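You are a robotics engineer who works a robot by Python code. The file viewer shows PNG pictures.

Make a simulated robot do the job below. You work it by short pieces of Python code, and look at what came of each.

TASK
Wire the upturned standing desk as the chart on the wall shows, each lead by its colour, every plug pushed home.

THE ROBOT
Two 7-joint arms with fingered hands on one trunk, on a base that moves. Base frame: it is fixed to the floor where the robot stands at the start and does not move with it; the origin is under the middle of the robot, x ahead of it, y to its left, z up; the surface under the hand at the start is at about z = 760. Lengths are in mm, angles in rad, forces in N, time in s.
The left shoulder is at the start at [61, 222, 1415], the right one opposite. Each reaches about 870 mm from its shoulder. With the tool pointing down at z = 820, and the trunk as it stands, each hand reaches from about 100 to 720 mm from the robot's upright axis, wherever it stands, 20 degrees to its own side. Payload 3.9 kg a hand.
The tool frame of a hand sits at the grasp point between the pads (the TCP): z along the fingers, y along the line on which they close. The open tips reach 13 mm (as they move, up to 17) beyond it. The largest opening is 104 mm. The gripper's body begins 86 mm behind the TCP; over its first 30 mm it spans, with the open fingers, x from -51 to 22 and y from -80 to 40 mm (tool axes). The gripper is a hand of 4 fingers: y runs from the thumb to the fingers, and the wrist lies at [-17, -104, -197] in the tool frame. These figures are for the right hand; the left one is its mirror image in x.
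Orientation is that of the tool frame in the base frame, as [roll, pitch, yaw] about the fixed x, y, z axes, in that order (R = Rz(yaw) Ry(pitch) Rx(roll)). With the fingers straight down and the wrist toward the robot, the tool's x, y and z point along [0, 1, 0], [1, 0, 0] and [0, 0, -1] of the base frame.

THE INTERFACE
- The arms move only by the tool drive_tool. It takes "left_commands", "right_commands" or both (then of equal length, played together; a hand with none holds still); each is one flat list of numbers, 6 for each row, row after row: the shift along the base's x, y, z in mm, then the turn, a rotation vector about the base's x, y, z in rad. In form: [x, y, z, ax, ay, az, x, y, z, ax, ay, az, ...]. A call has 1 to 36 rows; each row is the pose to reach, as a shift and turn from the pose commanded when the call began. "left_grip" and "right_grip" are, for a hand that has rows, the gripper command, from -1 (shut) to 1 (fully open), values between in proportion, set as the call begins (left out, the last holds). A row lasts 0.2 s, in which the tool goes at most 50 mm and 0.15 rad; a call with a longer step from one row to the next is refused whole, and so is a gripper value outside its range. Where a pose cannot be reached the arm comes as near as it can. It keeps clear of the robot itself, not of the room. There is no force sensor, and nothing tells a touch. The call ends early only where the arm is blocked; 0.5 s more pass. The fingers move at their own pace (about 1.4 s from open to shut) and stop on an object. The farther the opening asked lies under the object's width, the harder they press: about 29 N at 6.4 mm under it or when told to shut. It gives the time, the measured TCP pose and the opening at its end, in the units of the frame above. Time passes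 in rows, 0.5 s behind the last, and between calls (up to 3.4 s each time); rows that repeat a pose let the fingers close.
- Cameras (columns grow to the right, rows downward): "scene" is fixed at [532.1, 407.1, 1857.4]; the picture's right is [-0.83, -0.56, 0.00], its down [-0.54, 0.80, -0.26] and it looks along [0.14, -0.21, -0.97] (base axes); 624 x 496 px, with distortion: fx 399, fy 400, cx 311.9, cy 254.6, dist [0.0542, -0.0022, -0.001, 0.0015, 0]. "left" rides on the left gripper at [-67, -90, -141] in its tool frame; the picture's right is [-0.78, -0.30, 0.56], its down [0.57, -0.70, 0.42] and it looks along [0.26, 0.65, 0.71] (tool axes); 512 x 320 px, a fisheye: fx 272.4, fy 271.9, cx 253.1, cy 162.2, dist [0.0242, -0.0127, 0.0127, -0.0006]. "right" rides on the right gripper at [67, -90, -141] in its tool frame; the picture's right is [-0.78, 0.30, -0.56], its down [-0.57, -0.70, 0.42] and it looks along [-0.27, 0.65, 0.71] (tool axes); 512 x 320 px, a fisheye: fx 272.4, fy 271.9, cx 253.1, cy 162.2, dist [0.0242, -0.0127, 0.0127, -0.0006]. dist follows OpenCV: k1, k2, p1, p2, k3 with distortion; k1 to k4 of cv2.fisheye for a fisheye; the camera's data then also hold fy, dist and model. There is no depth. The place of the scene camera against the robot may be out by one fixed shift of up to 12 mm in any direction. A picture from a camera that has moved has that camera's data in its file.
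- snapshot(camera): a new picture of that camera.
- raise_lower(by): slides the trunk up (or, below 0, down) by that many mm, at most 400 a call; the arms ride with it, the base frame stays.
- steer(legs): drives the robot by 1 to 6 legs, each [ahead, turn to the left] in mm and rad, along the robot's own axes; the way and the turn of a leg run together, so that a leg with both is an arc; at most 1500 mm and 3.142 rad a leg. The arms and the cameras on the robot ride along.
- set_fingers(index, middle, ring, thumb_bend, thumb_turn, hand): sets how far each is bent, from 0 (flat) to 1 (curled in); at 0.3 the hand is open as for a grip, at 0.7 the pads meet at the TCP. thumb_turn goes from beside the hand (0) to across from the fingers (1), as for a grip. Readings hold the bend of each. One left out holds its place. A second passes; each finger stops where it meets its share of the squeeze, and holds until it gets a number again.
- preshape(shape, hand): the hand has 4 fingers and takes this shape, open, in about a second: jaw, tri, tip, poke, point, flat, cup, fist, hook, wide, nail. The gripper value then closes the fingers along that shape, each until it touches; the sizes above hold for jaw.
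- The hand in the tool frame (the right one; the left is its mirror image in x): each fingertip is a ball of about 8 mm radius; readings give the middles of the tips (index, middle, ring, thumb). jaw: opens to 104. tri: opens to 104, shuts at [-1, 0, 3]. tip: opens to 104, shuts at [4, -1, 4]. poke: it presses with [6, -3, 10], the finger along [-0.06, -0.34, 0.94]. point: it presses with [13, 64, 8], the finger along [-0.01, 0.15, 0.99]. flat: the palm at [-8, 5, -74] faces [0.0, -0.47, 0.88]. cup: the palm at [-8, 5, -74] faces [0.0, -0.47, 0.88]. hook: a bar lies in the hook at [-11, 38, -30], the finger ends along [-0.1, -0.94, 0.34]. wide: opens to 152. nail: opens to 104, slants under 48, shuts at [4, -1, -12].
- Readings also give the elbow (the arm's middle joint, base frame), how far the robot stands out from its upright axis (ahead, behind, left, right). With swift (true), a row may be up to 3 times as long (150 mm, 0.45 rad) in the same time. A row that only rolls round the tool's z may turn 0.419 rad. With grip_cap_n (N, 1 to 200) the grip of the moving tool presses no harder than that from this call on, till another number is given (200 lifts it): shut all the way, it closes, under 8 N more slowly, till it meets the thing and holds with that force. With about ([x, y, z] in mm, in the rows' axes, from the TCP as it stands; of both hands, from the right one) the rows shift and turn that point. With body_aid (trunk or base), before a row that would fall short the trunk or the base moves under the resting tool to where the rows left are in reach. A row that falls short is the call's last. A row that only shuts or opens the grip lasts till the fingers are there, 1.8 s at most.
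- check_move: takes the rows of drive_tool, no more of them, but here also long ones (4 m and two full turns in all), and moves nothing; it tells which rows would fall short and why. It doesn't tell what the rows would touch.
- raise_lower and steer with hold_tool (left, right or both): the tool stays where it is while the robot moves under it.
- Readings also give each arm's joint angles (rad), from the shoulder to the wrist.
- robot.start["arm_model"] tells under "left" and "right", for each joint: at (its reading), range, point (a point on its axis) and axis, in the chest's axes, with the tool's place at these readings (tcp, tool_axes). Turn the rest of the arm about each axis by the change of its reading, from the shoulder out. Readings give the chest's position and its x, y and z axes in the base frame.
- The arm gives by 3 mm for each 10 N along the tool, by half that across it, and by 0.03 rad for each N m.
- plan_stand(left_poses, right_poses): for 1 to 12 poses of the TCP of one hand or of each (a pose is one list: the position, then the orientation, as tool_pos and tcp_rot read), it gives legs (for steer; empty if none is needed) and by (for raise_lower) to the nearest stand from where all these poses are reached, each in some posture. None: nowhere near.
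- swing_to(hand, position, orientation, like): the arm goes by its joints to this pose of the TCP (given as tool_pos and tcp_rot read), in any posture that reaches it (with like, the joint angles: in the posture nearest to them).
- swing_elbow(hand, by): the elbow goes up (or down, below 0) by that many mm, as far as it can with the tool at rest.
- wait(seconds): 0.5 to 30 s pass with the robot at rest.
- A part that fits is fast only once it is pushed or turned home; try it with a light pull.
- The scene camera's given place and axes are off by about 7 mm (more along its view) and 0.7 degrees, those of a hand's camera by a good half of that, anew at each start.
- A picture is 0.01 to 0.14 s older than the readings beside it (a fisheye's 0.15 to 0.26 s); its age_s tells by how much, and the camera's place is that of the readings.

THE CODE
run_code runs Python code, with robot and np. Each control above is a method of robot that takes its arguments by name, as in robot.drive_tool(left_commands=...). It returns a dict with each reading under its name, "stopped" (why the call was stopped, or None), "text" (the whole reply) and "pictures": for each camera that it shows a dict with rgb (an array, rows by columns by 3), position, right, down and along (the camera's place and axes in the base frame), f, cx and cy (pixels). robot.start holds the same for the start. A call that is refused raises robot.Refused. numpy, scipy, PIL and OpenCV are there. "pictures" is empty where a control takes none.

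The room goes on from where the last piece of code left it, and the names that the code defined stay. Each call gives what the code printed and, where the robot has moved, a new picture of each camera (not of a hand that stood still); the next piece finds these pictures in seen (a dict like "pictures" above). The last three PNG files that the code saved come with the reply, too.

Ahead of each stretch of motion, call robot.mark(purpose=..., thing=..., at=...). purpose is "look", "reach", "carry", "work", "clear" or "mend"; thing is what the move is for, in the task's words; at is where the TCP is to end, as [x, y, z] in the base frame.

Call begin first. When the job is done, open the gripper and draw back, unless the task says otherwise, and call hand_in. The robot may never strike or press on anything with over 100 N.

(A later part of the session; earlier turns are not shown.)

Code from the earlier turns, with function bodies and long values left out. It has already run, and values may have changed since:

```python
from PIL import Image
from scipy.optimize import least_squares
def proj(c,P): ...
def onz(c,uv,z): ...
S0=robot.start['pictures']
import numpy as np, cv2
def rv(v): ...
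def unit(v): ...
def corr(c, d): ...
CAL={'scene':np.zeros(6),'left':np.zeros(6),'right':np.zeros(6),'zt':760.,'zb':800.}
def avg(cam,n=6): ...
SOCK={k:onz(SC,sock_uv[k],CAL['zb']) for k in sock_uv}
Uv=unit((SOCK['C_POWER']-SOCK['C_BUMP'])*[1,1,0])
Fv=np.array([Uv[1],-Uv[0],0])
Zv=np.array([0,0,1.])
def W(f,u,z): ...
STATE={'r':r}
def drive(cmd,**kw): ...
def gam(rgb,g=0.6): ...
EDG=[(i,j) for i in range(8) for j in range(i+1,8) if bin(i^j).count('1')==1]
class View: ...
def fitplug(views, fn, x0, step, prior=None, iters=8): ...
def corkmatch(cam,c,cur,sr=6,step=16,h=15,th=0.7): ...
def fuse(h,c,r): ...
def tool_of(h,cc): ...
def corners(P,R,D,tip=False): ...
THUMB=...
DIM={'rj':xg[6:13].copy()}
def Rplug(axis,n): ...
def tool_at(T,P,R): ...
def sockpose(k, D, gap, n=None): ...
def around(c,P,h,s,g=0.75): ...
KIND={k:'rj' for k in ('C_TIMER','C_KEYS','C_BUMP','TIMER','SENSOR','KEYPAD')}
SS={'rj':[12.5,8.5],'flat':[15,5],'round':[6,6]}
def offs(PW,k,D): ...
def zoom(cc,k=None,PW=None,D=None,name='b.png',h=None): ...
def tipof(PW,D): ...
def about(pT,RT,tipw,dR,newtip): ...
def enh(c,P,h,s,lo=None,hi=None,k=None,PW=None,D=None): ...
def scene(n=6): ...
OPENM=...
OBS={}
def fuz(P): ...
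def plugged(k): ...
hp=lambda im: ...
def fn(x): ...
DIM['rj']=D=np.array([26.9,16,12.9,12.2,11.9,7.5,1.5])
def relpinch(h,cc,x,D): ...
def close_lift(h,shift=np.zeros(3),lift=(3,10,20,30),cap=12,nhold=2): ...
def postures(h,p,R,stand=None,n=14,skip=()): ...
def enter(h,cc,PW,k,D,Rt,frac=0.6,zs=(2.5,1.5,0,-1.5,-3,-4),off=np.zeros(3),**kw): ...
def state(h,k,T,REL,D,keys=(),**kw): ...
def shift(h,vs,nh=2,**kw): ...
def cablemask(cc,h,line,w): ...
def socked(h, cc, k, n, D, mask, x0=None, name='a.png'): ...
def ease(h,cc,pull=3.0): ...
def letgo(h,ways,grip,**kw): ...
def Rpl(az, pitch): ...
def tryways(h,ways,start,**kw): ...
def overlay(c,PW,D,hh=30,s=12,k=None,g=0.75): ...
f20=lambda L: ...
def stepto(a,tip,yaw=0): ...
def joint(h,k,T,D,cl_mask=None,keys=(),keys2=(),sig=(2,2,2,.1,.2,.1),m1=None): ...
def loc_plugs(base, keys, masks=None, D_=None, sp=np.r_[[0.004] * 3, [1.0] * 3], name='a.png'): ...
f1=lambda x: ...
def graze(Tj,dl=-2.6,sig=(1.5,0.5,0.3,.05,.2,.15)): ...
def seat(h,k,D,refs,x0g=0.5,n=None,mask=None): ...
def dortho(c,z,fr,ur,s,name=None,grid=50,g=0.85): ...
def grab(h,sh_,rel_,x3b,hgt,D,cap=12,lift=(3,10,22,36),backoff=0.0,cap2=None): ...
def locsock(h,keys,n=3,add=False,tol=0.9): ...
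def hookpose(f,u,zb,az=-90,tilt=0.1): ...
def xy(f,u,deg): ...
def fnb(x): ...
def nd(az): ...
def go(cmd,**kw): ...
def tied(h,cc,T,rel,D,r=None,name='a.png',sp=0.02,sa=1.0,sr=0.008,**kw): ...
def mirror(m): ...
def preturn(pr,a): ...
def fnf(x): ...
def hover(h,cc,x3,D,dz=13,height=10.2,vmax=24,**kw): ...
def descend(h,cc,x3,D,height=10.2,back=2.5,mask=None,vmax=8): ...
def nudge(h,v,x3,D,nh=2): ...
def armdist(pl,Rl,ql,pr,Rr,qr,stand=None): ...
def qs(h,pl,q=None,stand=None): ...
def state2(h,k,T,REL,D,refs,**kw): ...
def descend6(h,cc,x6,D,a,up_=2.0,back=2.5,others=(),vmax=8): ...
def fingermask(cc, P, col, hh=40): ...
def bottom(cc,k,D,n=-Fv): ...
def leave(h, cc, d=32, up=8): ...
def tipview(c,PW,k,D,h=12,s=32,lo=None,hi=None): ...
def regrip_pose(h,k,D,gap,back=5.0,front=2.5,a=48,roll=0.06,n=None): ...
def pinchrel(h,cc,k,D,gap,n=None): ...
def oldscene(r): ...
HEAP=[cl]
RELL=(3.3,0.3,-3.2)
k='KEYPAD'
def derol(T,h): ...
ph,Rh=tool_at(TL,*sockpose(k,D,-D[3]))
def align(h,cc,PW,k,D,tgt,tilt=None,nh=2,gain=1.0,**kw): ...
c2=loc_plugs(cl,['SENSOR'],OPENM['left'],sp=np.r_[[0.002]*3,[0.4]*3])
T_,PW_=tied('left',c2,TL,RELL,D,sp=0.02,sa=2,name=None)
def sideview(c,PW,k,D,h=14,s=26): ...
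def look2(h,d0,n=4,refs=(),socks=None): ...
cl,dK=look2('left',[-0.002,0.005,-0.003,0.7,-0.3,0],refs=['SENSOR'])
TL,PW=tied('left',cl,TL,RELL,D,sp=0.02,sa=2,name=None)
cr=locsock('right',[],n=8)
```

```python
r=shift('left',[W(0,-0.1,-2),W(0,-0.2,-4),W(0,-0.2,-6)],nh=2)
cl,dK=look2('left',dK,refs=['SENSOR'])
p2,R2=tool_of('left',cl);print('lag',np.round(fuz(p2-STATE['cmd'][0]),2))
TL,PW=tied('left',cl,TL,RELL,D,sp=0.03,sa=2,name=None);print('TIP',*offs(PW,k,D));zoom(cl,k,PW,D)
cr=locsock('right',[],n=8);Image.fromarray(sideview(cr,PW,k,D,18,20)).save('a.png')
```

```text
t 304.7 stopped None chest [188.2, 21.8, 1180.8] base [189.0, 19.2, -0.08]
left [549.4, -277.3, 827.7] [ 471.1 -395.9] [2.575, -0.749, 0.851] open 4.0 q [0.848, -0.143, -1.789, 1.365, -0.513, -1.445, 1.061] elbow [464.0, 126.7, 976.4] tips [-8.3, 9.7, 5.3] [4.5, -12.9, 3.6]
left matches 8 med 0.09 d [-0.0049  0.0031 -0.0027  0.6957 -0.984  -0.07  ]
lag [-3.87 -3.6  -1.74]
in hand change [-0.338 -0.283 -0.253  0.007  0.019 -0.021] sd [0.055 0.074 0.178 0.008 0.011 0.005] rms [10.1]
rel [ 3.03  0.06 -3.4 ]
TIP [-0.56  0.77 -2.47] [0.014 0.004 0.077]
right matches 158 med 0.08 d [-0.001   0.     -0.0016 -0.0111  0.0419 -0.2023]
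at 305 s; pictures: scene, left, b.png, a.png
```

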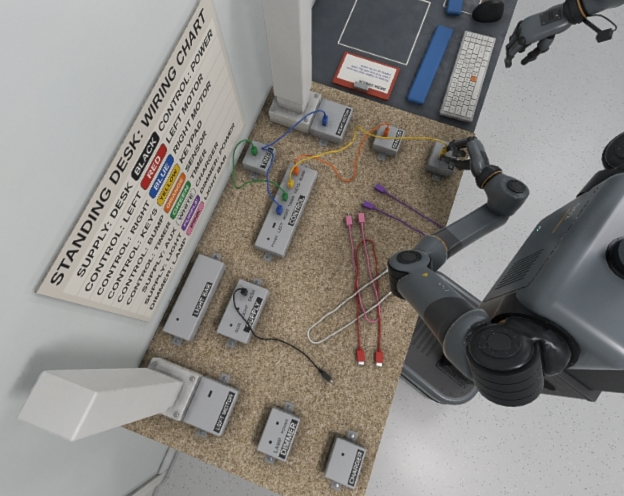

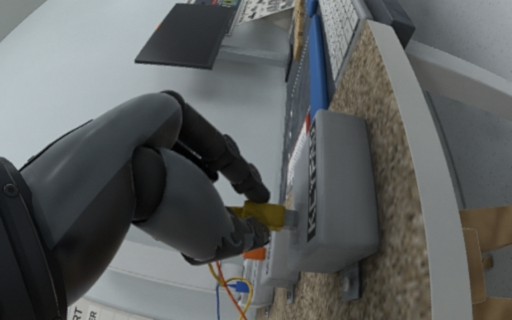

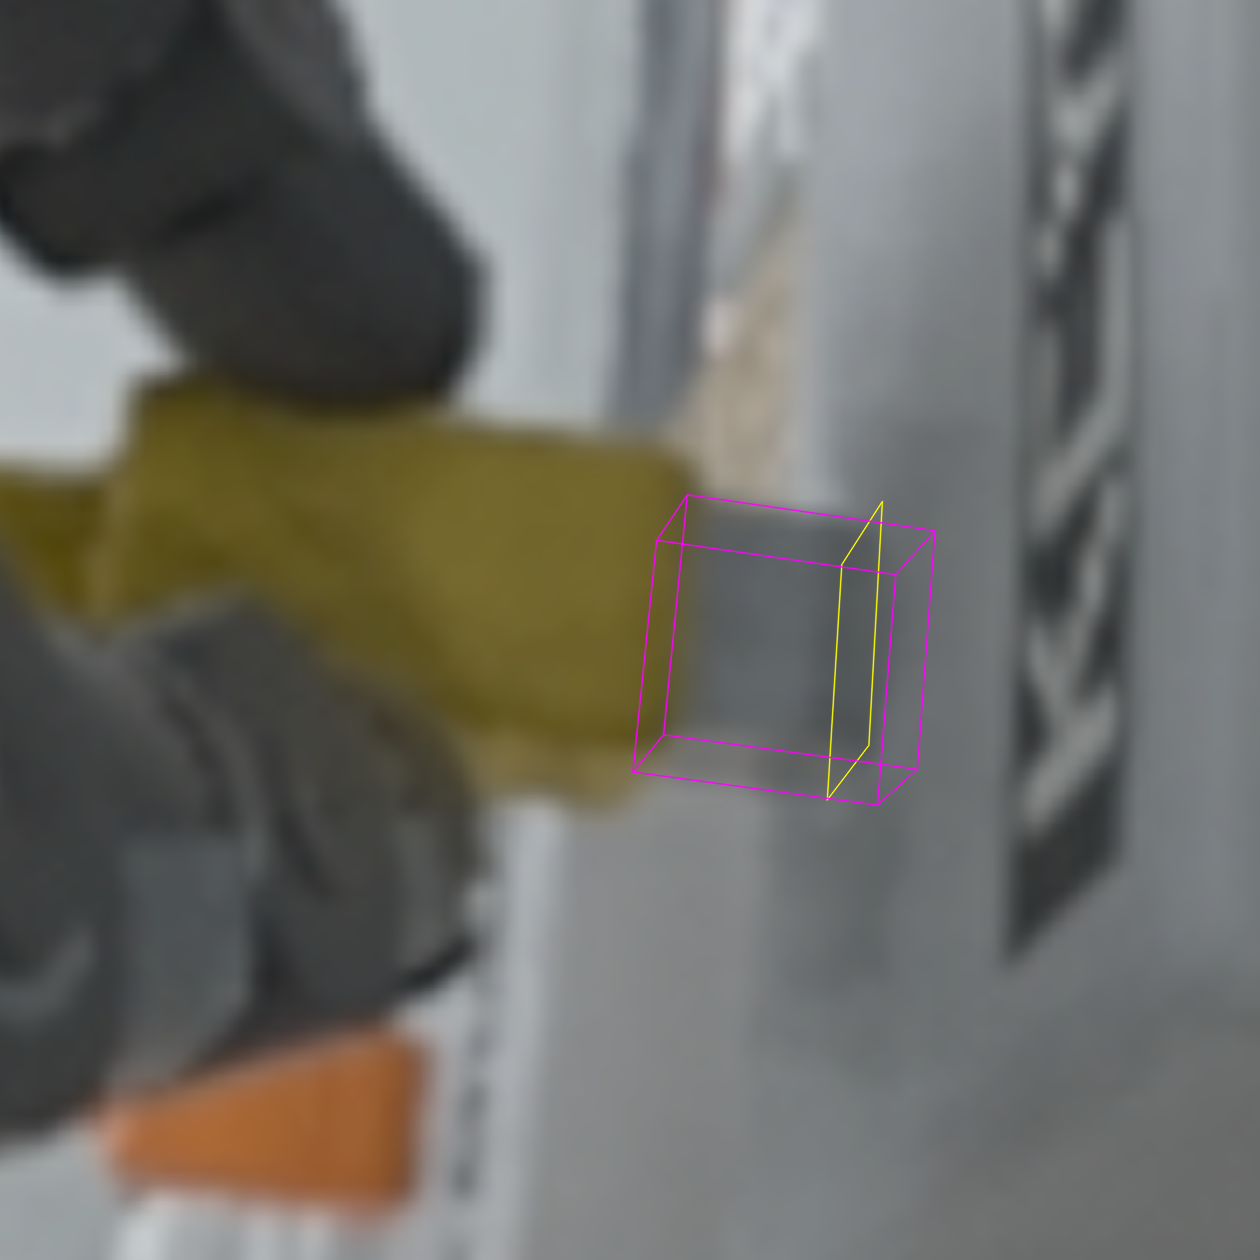

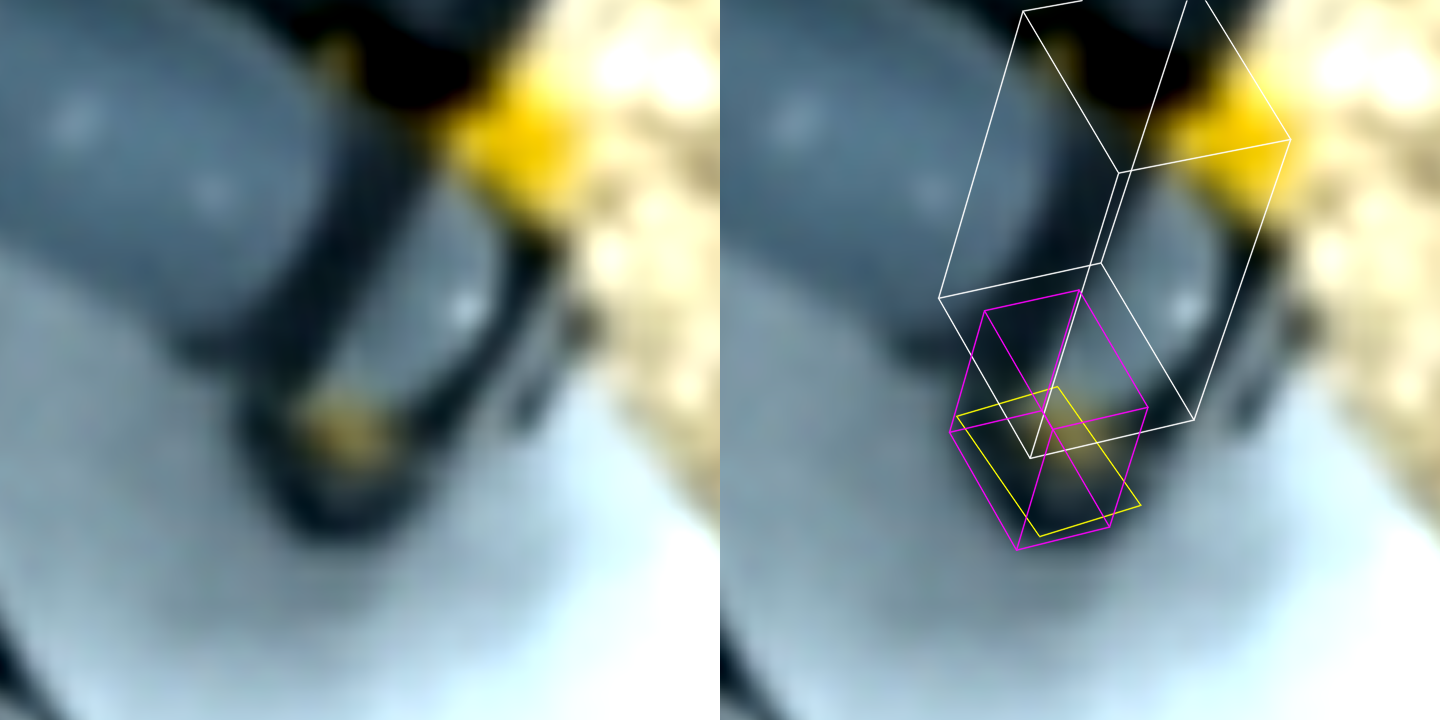

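```python
def seat2(h,k,D,refs,x0g,n=None,side=None):
    global dK
    cc,dK=look2(h,dK,refs=refs)
    xs=socked(h,cc,k,-Fv if n is None else n,D,THUMB[h],x0=np.array([x0g,0,0,0,0,0.]))
    p2,R2=tool_of(h,cc);print('lag',np.round(fuz(p2-STATE['cmd'][0]),2),'bottom',bottom(cc,k,D) if n is None else '');pinchrel(h,cc,k,D,xs[0])
    Image.fromarray(around(cc,SOCK[k]+Zv*12,40,12)).save('b.png');return cc,xs
r=shift('left',[W(0.4,1.0,-1.5),W(0.8,1.6,-4),W(1.2,2.2,-6.5),W(1.5,2.6,-9)],nh=2,grip_cap_n=21)
cl,xs=seat2('left',k,D,['SENSOR'],5)
```

```text
t 306.3 stopped None chest [186.9, 22.0, 1179.4] base [189.0, 19.2, -0.08]
left [548.6, -278.5, 821.4] [ 470.1 -396.9] [2.569, -0.745, 0.851] open 3.5 q [0.798, -0.138, -1.772, 1.349, -0.571, -1.417, 1.049] elbow [457.5, 134.2, 969.8] tips [-7.9, 10.7, 5.0] [4.7, -12.5, 1.4]
left matches 7 med 0.09 d [-0.0047  0.0032 -0.001   1.0223 -0.3589 -0.7842]
gap 6.03 rest [ 0.209  0.367  0.001 -0.01   0.039] rms 9.9
lag [-6.2  -5.32  1.58] bottom [-3.7, 1.2, 0.4, 0.5]
index [ -5.9 -11.9  14.9] thumb [-5.7 14.7 16.5]
at 306 s; pictures: scene, left, a.png, b.png
```

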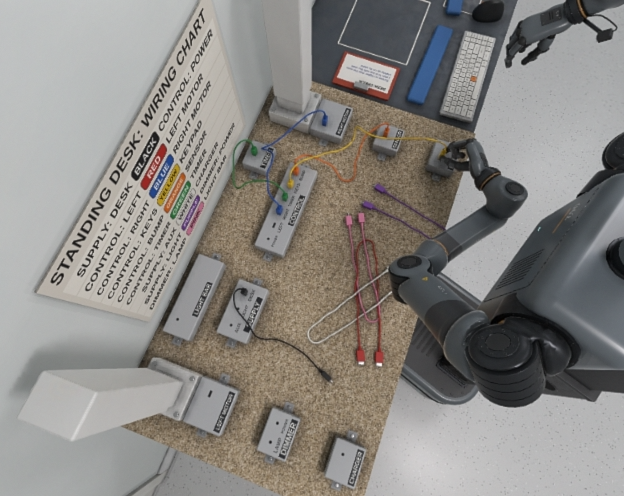

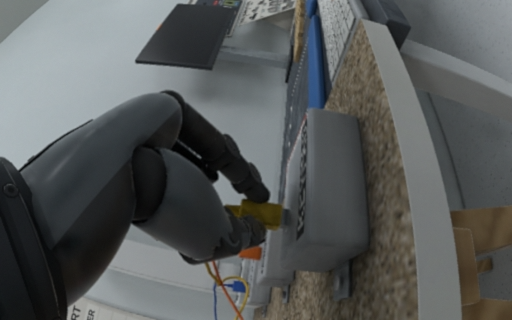

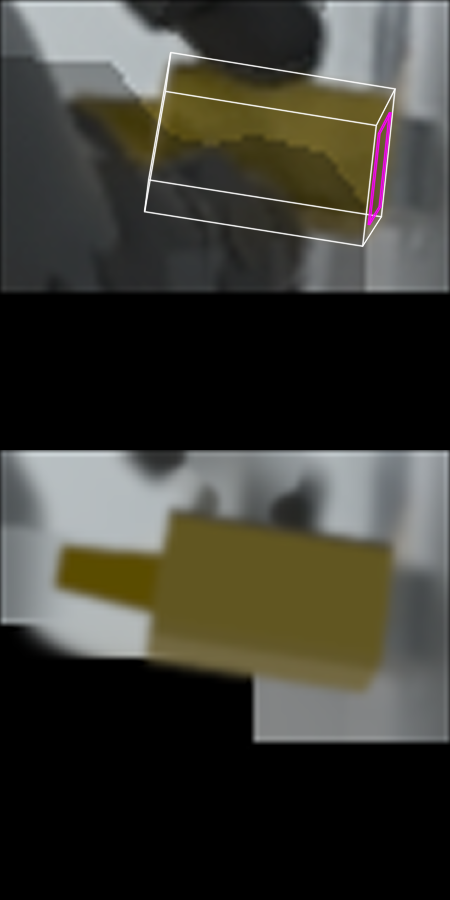

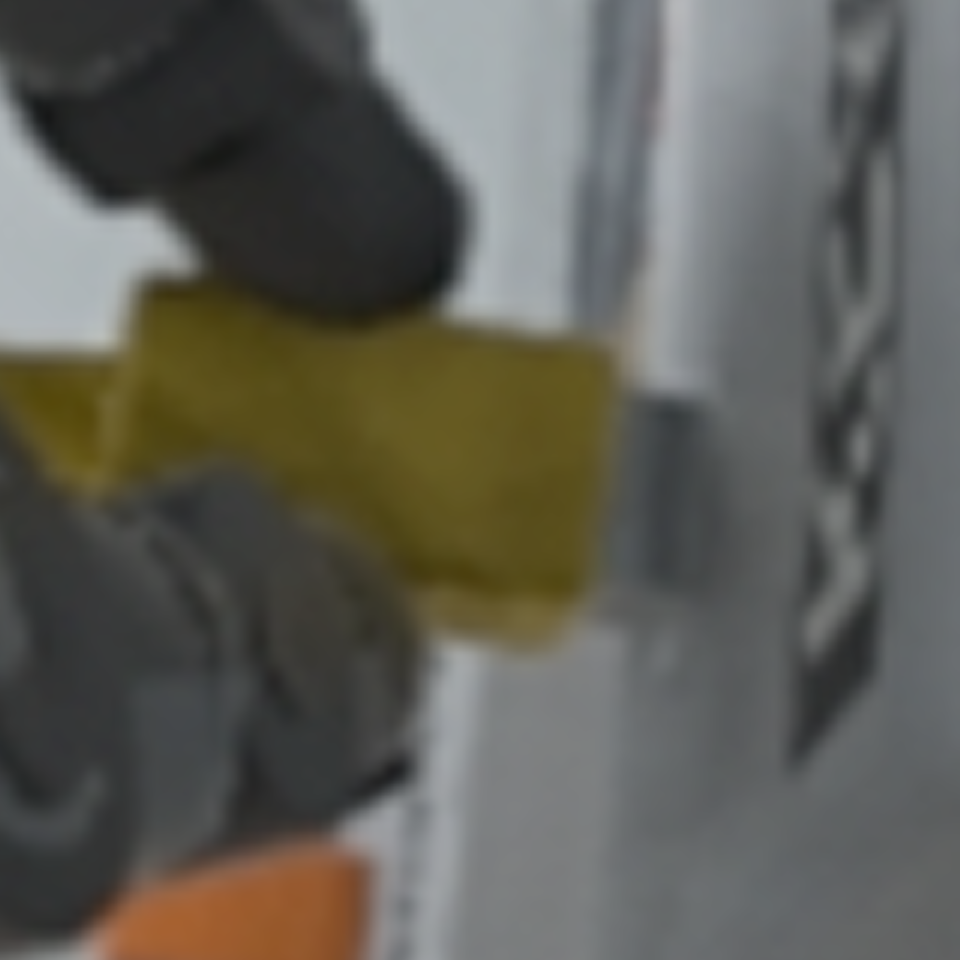

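```python
r=shift('left',[W(1.8,1.5,-0.8),W(2.8,2.8,-4),W(3.6,4.0,-7.5),W(4.2,5.0,-10.5),W(4.6,5.6,-12.5)],nh=2,grip_cap_n=27)
cl,xs=seat2('left',k,D,['SENSOR'],2)
```

```text
t 307.8 stopped None chest [186.2, 20.2, 1179.3] base [189.0, 19.2, -0.082]
left [549.1, -273.1, 810.9] [ 471.8 -391.8] [2.557, -0.738, 0.854] open 2.9 q [0.785, -0.124, -1.787, 1.339, -0.592, -1.401, 1.079] elbow [456.7, 135.7, 969.7] tips [-8.2, 12.9, 6.0] [6.8, -6.6, 1.8]
left matches 5 med 0.83 d [-0.0038  0.0034  0.001   1.0326 -0.0009 -0.6844]
gap -0.07 rest [ 0.198  0.478 -0.019  0.051  0.027] rms 11.3
lag [-9.21 -6.37  3.84] bottom [0.2, 0.1, 0.1, 0.0]
index [-3.4 -9.6 11. ] thumb [-1.3 14.8 15.8]
at 308 s; pictures: scene, left, a.png, b.png
```

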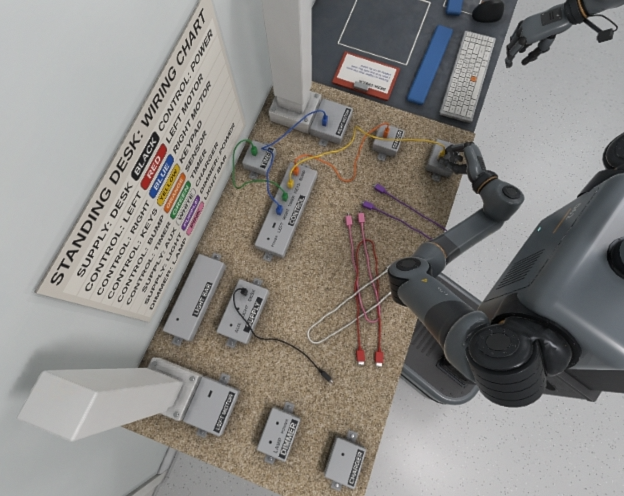

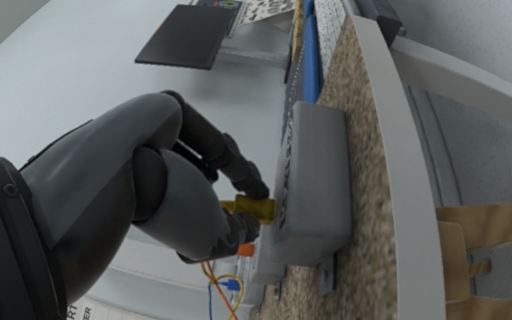

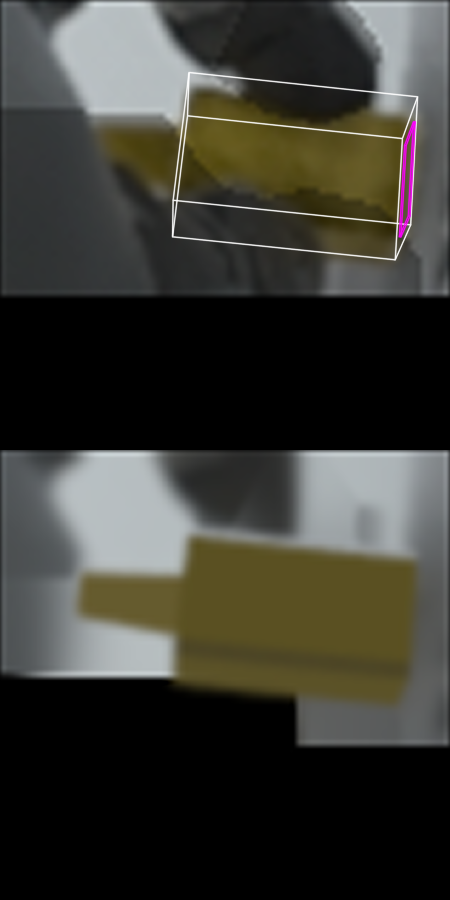

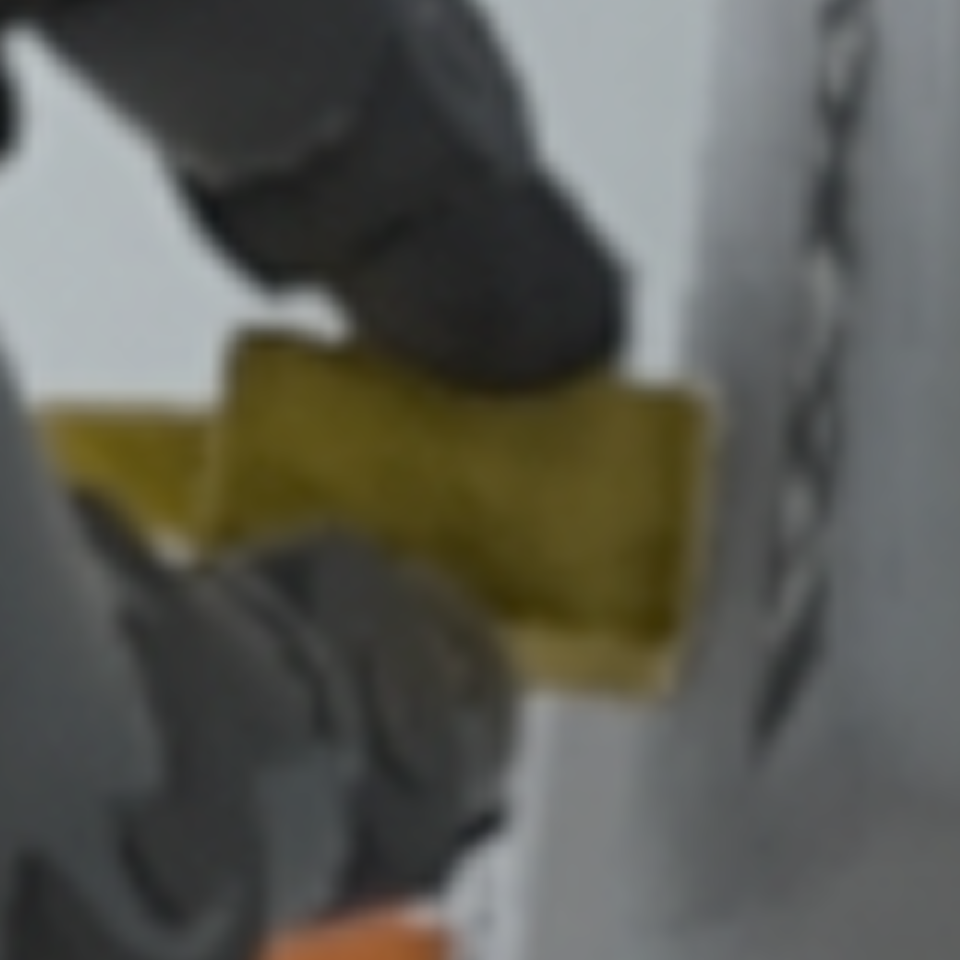

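```python
e_=W(-6.0,-3.0,6.8)
r=shift('left',[e_*0.5,e_,e_+Zv*3.5],nh=2)
cl,xs=seat2('left',k,D,['SENSOR'],0.3)
sc=scene(10);dortho(sc,762,(380,1030),(-300,560),1.5,'c.png')
```

```text
t 308.9 stopped None chest [187.9, 20.5, 1179.2] base [189.0, 19.2, -0.08]
left [548.1, -275.4, 813.7] [ 470.3 -393.8] [2.578, -0.745, 0.848] open 2.6 q [0.784, -0.133, -1.778, 1.342, -0.578, -1.41, 1.054] elbow [456.7, 131.0, 969.4] tips [-7.8, 12.2, 5.7] [6.0, -8.9, 1.8]
left matches 3 med 0.1 d [ 0.0029 -0.0011  0.0036  1.41    0.2559 -0.6388]
gap 1.15 rest [ 0.129  0.287 -0.016  0.006  0.025] rms 8.7
lag [-5.24 -5.42 -3.95] bottom [1.1, 1.1, 0.9, 0.8]
index [ -5.5 -10.7  12.2] thumb [-4.3 14.5 15.8]
at 309 s; pictures: scene, a.png, b.png, c.png
```

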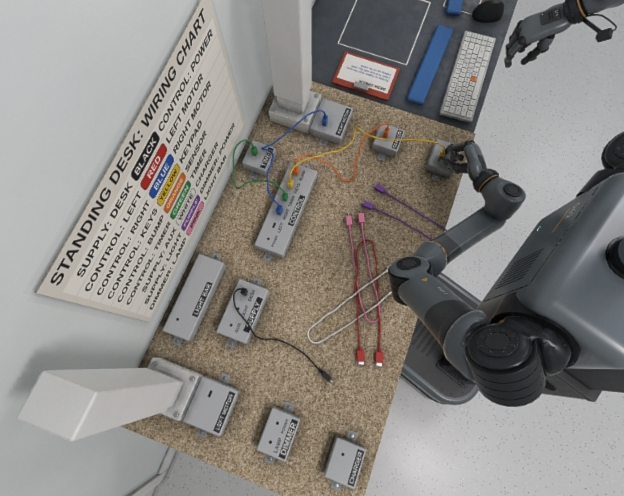

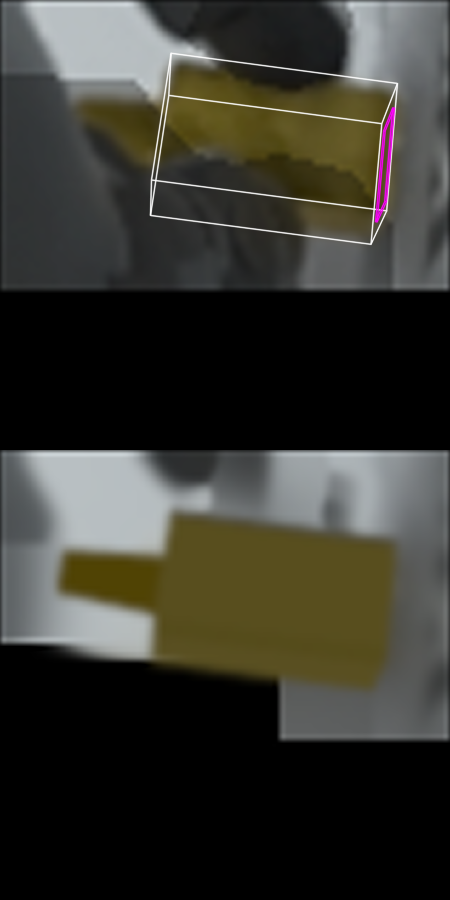

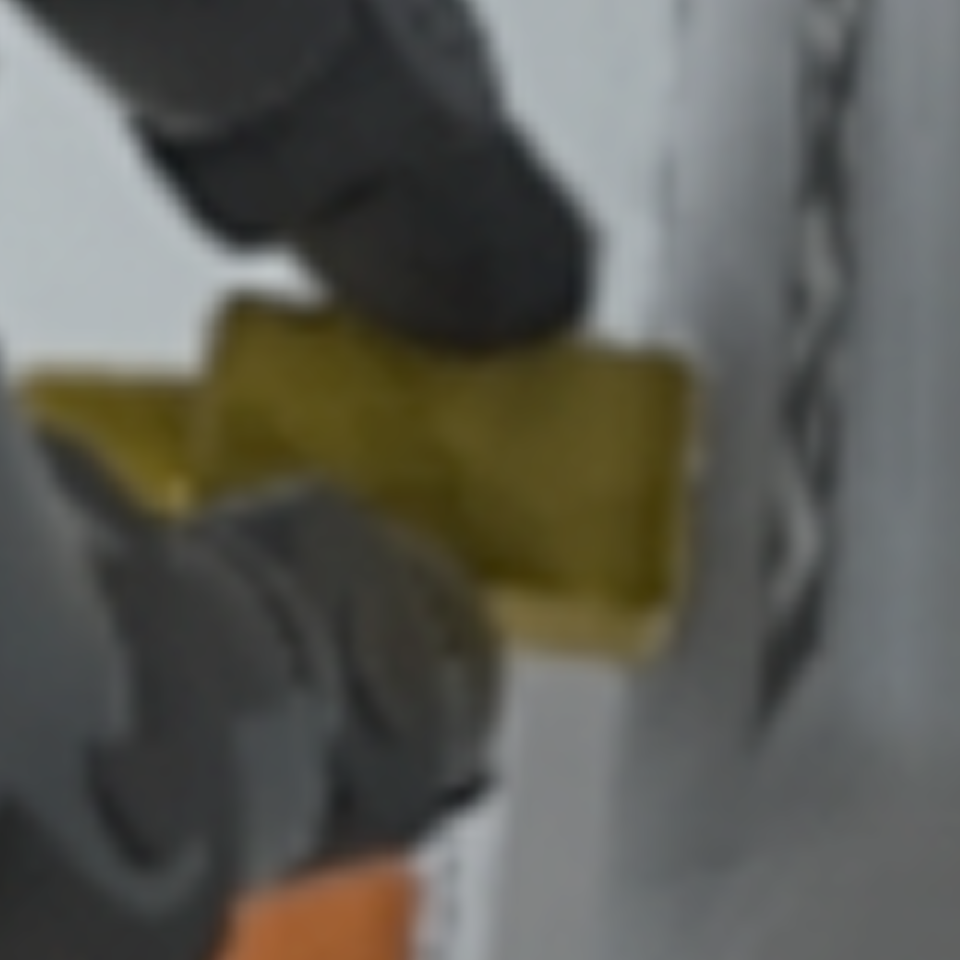

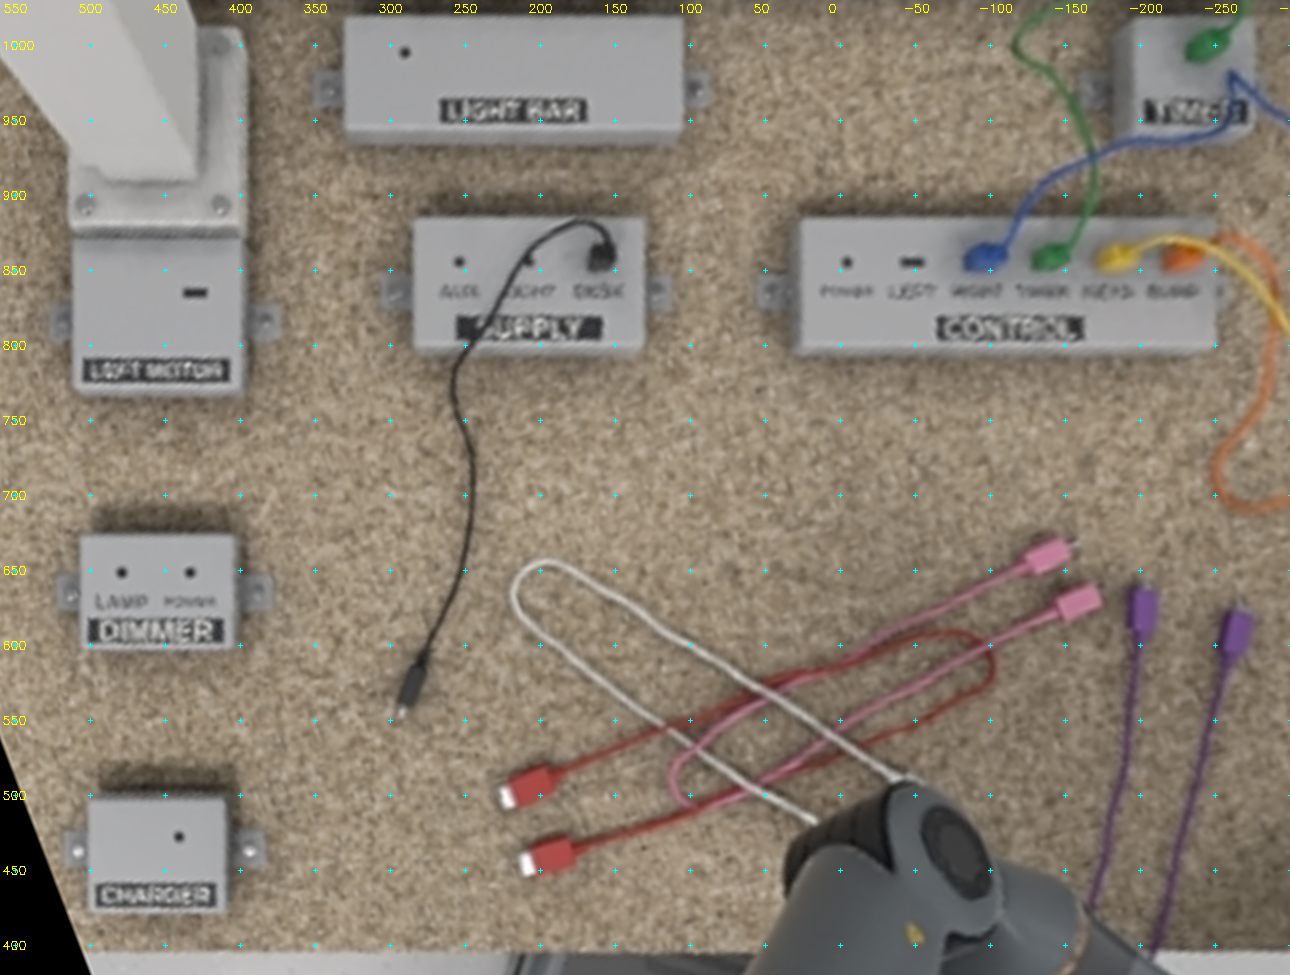

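```python
plugged('KEYPAD');clS=cl
dortho(HEAP[0],762,(440,680),(-180,240),3.6,'a.png',grid=50,g=0.8)
dortho(HEAP[2],762,(440,680),(-180,240),3.6,'b.png',grid=50,g=0.8)
Image.fromarray(gam(HEAP[1]['rgb'][20:250,190:470],0.8)).resize((1400,1150),Image.BICUBIC).save('c.png')
```

```text
at 309 s; pictures: a.png, b.png, c.png
```

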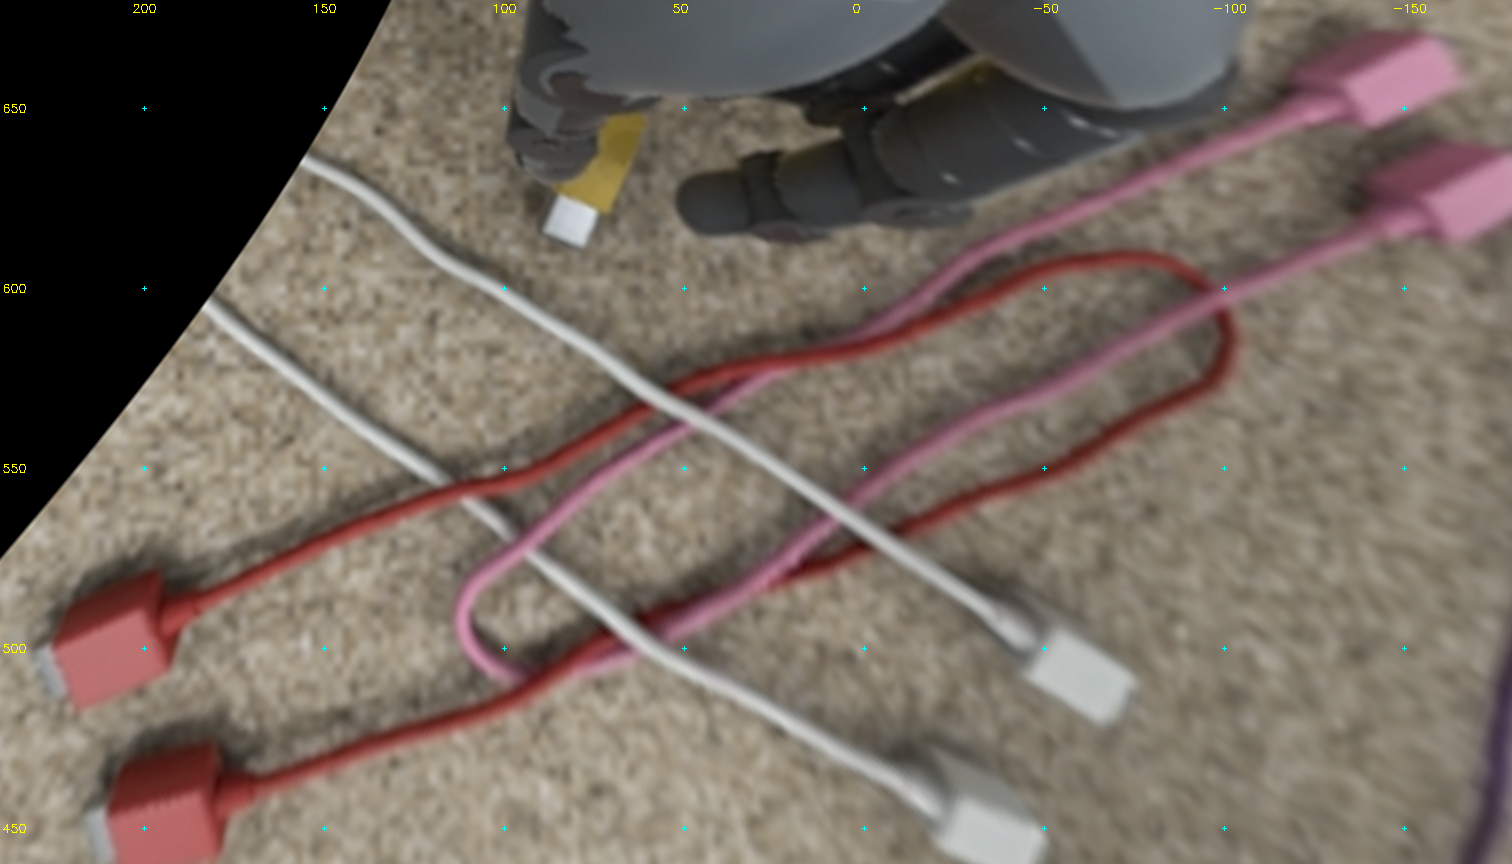

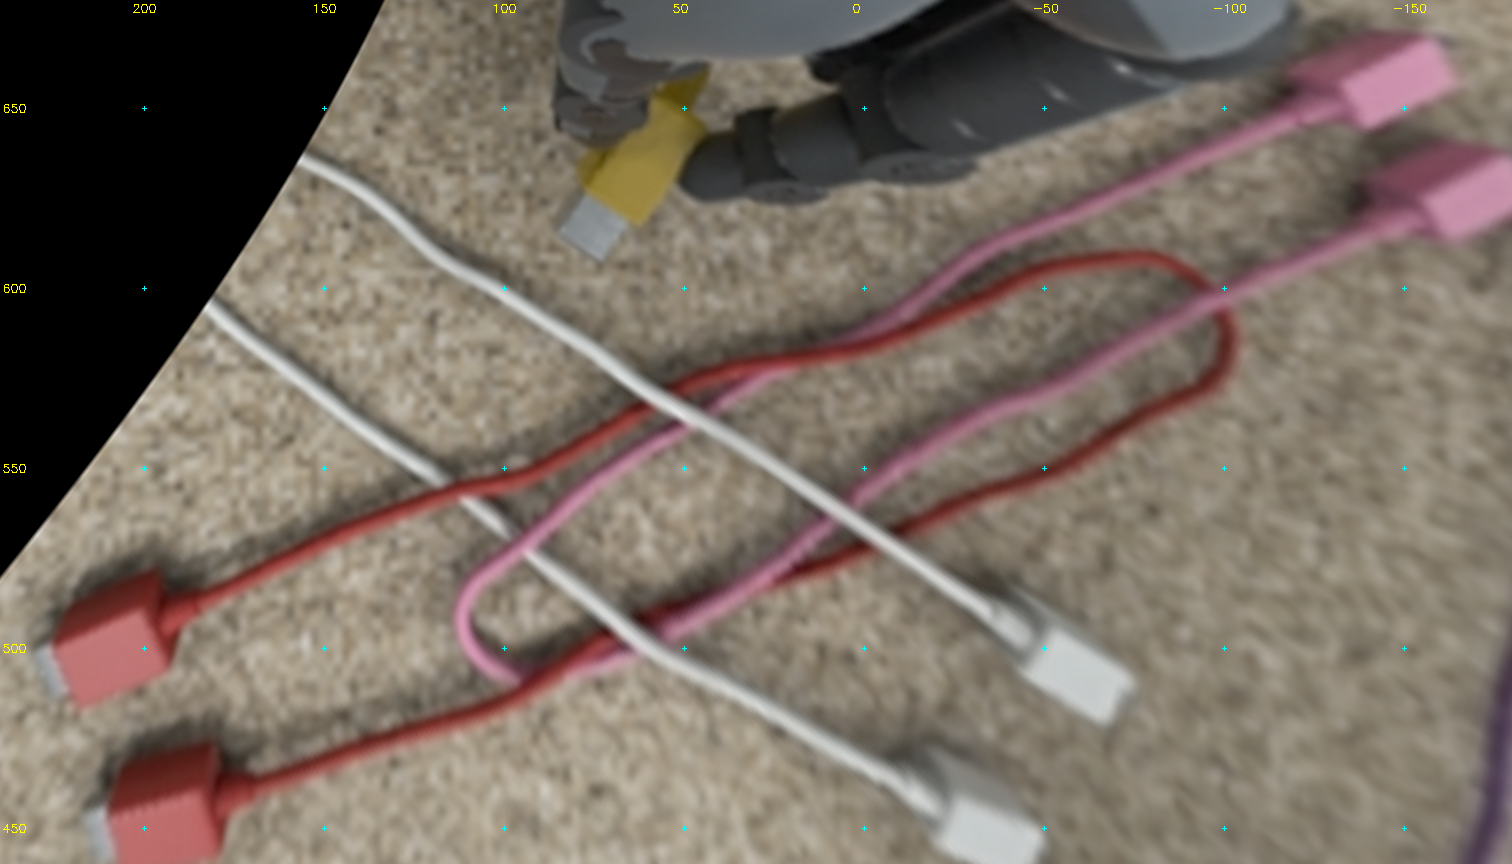

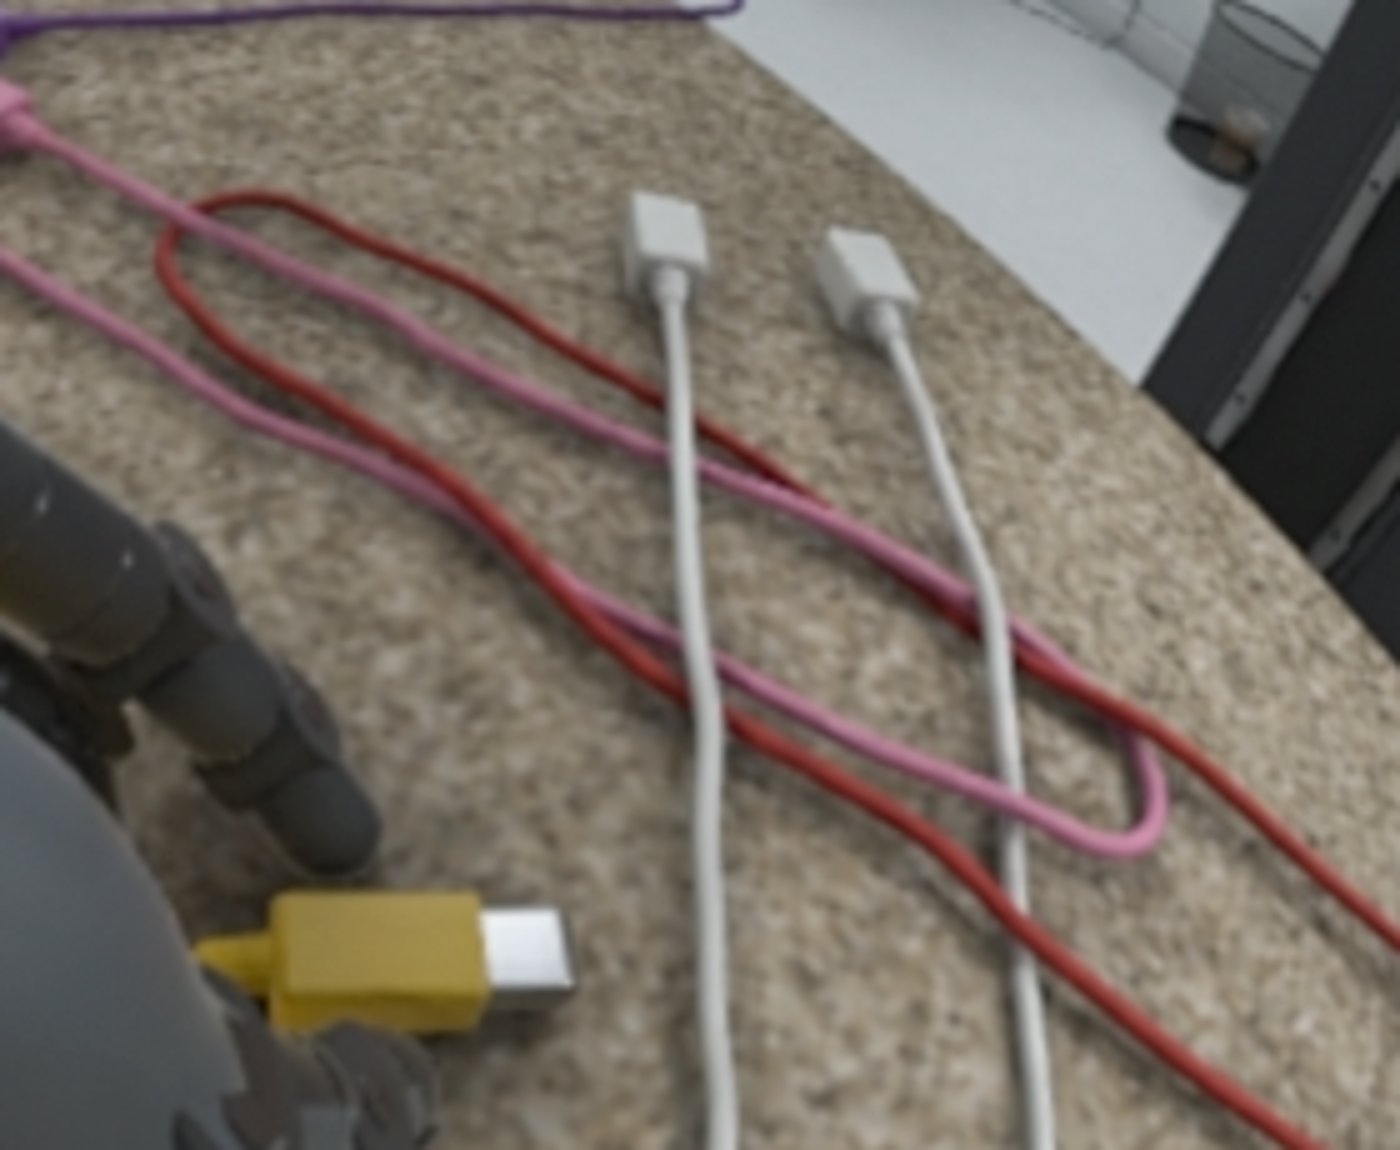

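```python
import inspect
print(HEAP)
print(SS,KIND)
print({k:(np.round(v[0]).tolist(),np.round(v[1]).tolist()) for k,v in OBS.items() if k[1]!='_'})
sc=scene()
dortho(sc,762,(340,1040),(-520,540),1.3,'a.png')
```

```text
[{'position': array([643.1948449 , 291.52813336, 950.36631011]), 'right': array([-0.96517182,  0.2458512 ,  0.08944583]), 'down': array([ 0.14851689,  0.79636213, -0.58630205]), 'along': array([-0.21537433, -0.552598  , -0.80513934]), 'f': 272.4, 'cx': 253.1, 'cy': 162.2, 'fy': 271.9, 'dist': array([ 0.0242, -0.0127,  0.0127, -0.0006]), 'model': 'fisheye', 'age_s': 0.245, 'rgb': array([[[160, 164, 168],
        [161, 166, 173],
        [161, 169, 182],
        ...,
        [ 16,  17,  17],
        [ 15,  16,  17],
        [ 16,  17,  17]],

       [[161, 166, 173],
        [160, 167, 179],
        [145, 155, 176],
        ...,
        [ 16,  16,  18],
        [ 16,  17,  18],
        [ 15,  17,  17]],

       [[157, 165, 181],
        [140, 150, 172],
        [ 97, 108, 137],
        ...,
        [ 16,  17,  18],
        [ 15,  17,  17],
        [ 16,  18,  18]],

       ...,

       [[ 19,  20,  21],
        [ 23,  24,  25],
        [ 26,  27,  29],
        ...,
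        [162, 153, 135],
        [163, 153, 136],
        [160, 151, 135]],

       [[ 17,  18,  18],
        [ 24,  26,  26],
        [ 27,  28,  29],
        ...,
        [162, 153, 136],
        [161, 152, 135],
        [153, 144, 128]],

       [[ 17,  18,  18],
        [ 24,  26,  26],
        [ 26,  28,  28],
        ...,
        [149, 139, 122],
        [154, 144, 128],
        [149, 138, 123]]], shape=(320, 512, 3), dtype=uint8)}, {'position': array([643.57709498, 292.72204444, 929.08640247]), 'right': array([-0.97296846,  0.21499464,  0.08431894]), 'down': array([ 0.12612821,  0.80055735, -0.5858324 ]), 'along': array([-0.19345297, -0.55936145, -0.80603394]), 'f': 272.4, 'cx': 253.1, 'cy': 162.2, 'fy': 271.9, 'dist': array([ 0.0242, -0.0127,  0.0127, -0.0006]), 'model': 'fisheye', 'age_s': 0.24, 'rgb': array([[[116, 118, 119],
        [118, 121, 120],
        [122, 125, 125],
        ...,
        [ 17,  17,  18],
        [ 17,  17,  18],
        [ 18,  17,  18]],

       [[115, 118, 118],
        [115, 118, 118],
        [119, 122, 122],
        ...,
        [ 16,  17,  17],
        [ 17,  18,  18],
        [ 17,  17,  17]],

       [[114, 118, 118],
        [114, 117, 117],
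        [115, 119, 118],
        ...,
        [ 16,  17,  18],
        [ 17,  18,  19],
        [ 17,  18,  18]],

       ...,

       [[ 17,  17,  19],
        [ 21,  22,  24],
        [ 23,  25,  26],
        ...,
        [144, 135, 118],
        [127, 117,  99],
        [123, 114,  96]],

       [[ 17,  17,  18],
        [ 22,  23,  24],
        [ 24,  25,  27],
        ...,
        [133, 124, 107],
        [123, 114,  96],
        [125, 116,  97]],

       [[ 17,  17,  17],
        [ 22,  22,  24],
        [ 24,  24,  26],
        ...,
        [124, 115,  98],
        [120, 110,  92],
        [126, 116,  98]]], shape=(320, 512, 3), dtype=uint8)}, {'position': array([651.21865043, 292.00538264, 961.65892238]), 'right': array([-0.97299444,  0.2150081 ,  0.08398412]), 'down': array([ 0.12663182,  0.80139753, -0.58457367]), 'along': array([-0.19299274, -0.55815187, -0.80698221]), 'f': 272.4, 'cx': 253.1, 'cy': 162.2, 'fy': 271.9, 'dist': array([ 0.0242, -0.0127,  0.0127, -0.0006]), 'model': 'fisheye', 'age_s': 0.233, 'rgb': array([[[137, 139, 138],
        [137, 139, 139],
        [137, 139, 138],
        ...,
        [ 17,  18,  19],
        [ 17,  18,  19],
        [ 18,  18,  18]],

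       [[135, 138, 137],
        [133, 136, 135],
        [130, 133, 132],
        ...,
        [ 19,  19,  19],
        [ 18,  19,  18],
        [ 18,  18,  18]],

       [[128, 130, 129],
        [120, 123, 122],
        [109, 112, 110],
        ...,
        [ 18,  18,  18],
        [ 19,  19,  18],
        [ 19,  18,  18]],

       ...,

       [[ 20,  20,  21],
        [ 24,  25,  26],
        [ 26,  28,  30],
        ...,
        [151, 140, 118],
        [158, 146, 125],
        [162, 151, 130]],

       [[ 19,  20,  20],
        [ 25,  27,  27],
        [ 28,  29,  31],
        ...,
        [147, 135, 113],
        [148, 136, 113],
        [155, 143, 120]],

       [[ 20,  20,  20],
        [ 26,  27,  28],
        [ 27,  29,  30],
        ...,
        [146, 135, 112],
        [139, 127, 104],
        [144, 130, 107]]], shape=(320, 512, 3), dtype=uint8)}]
{'rj': [12.5, 8.5], 'flat': [15, 5], 'round': [6, 6]} {'C_TIMER': 'rj', 'C_KEYS': 'rj', 'C_BUMP': 'rj', 'TIMER': 'rj', 'SENSOR': 'rj', 'KEYPAD': 'rj', 'C_LEFT': 'flat', 'C_RIGHT': 'flat', 'LMOTOR': 'flat', 'RMOTOR': 'flat', 'C_POWER': 'round', 'S_DESK': 'round', 'S_LIGHT': 'round', 'S_AUX': 'round', 'LIGHTBAR': 'round', 'D_POWER': 'round', 'D_LAMP': 'round', 'CHARGER': 'round'}
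{'CONTROL': ([788.0, -235.0, 700.0], [876.0, 35.0, 795.0]), 'TIMERBOX': ([929.0, -260.0, 700.0], [1008.0, -180.0, 795.0]), 'RMOTORBOX': ([761.0, -463.0, 700.0], [859.0, -348.0, 795.0]), 'SENSORBOX': ([598.0, -447.0, 700.0], [673.0, -366.0, 795.0]), 'KEYPADBOX': ([427.0, -433.0, 700.0], [500.0, -353.0, 795.0]), 'SUPPLY': ([788.0, 131.0, 700.0], [876.0, 283.0, 795.0]), 'LIGHTBARBOX': ([929.0, 106.0, 700.0], [1003.0, 328.0, 795.0]), 'LMOTORBOX': ([758.0, 393.0, 700.0], [860.0, 500.0, 795.0]), 'DIMMER': ([601.0, 391.0, 700.0], [669.0, 502.0, 795.0]), 'CHARGERBOX': ([430.0, 401.0, 700.0], [502.0, 496.0, 795.0]), 'RLEG': ([893.0, -468.0, 700.0], [990.0, -388.0, 1260.0]), 'LLEG': ([885.0, 408.0, 700.0], [998.0, 503.0, 1260.0]), 'RPLATE': ([860.0, -475.0, 700.0], [1020.0, -345.0, 806.0]), 'LPLATE': ([860.0, 385.0, 700.0], [1025.0, 510.0, 806.0]), 'WALL': ([1032.0, -2000.0, 0.0], [1200.0, 2000.0, 2500.0]), 'DESK': ([391.0, -1200.0, 700.0], [1035.0, 520.0, 759.0]), 'ORARCH': ([640.0, -425.0, 795.0], [700.0, -400.0, 875.0])}
at 309 s; pictures: a.png
```

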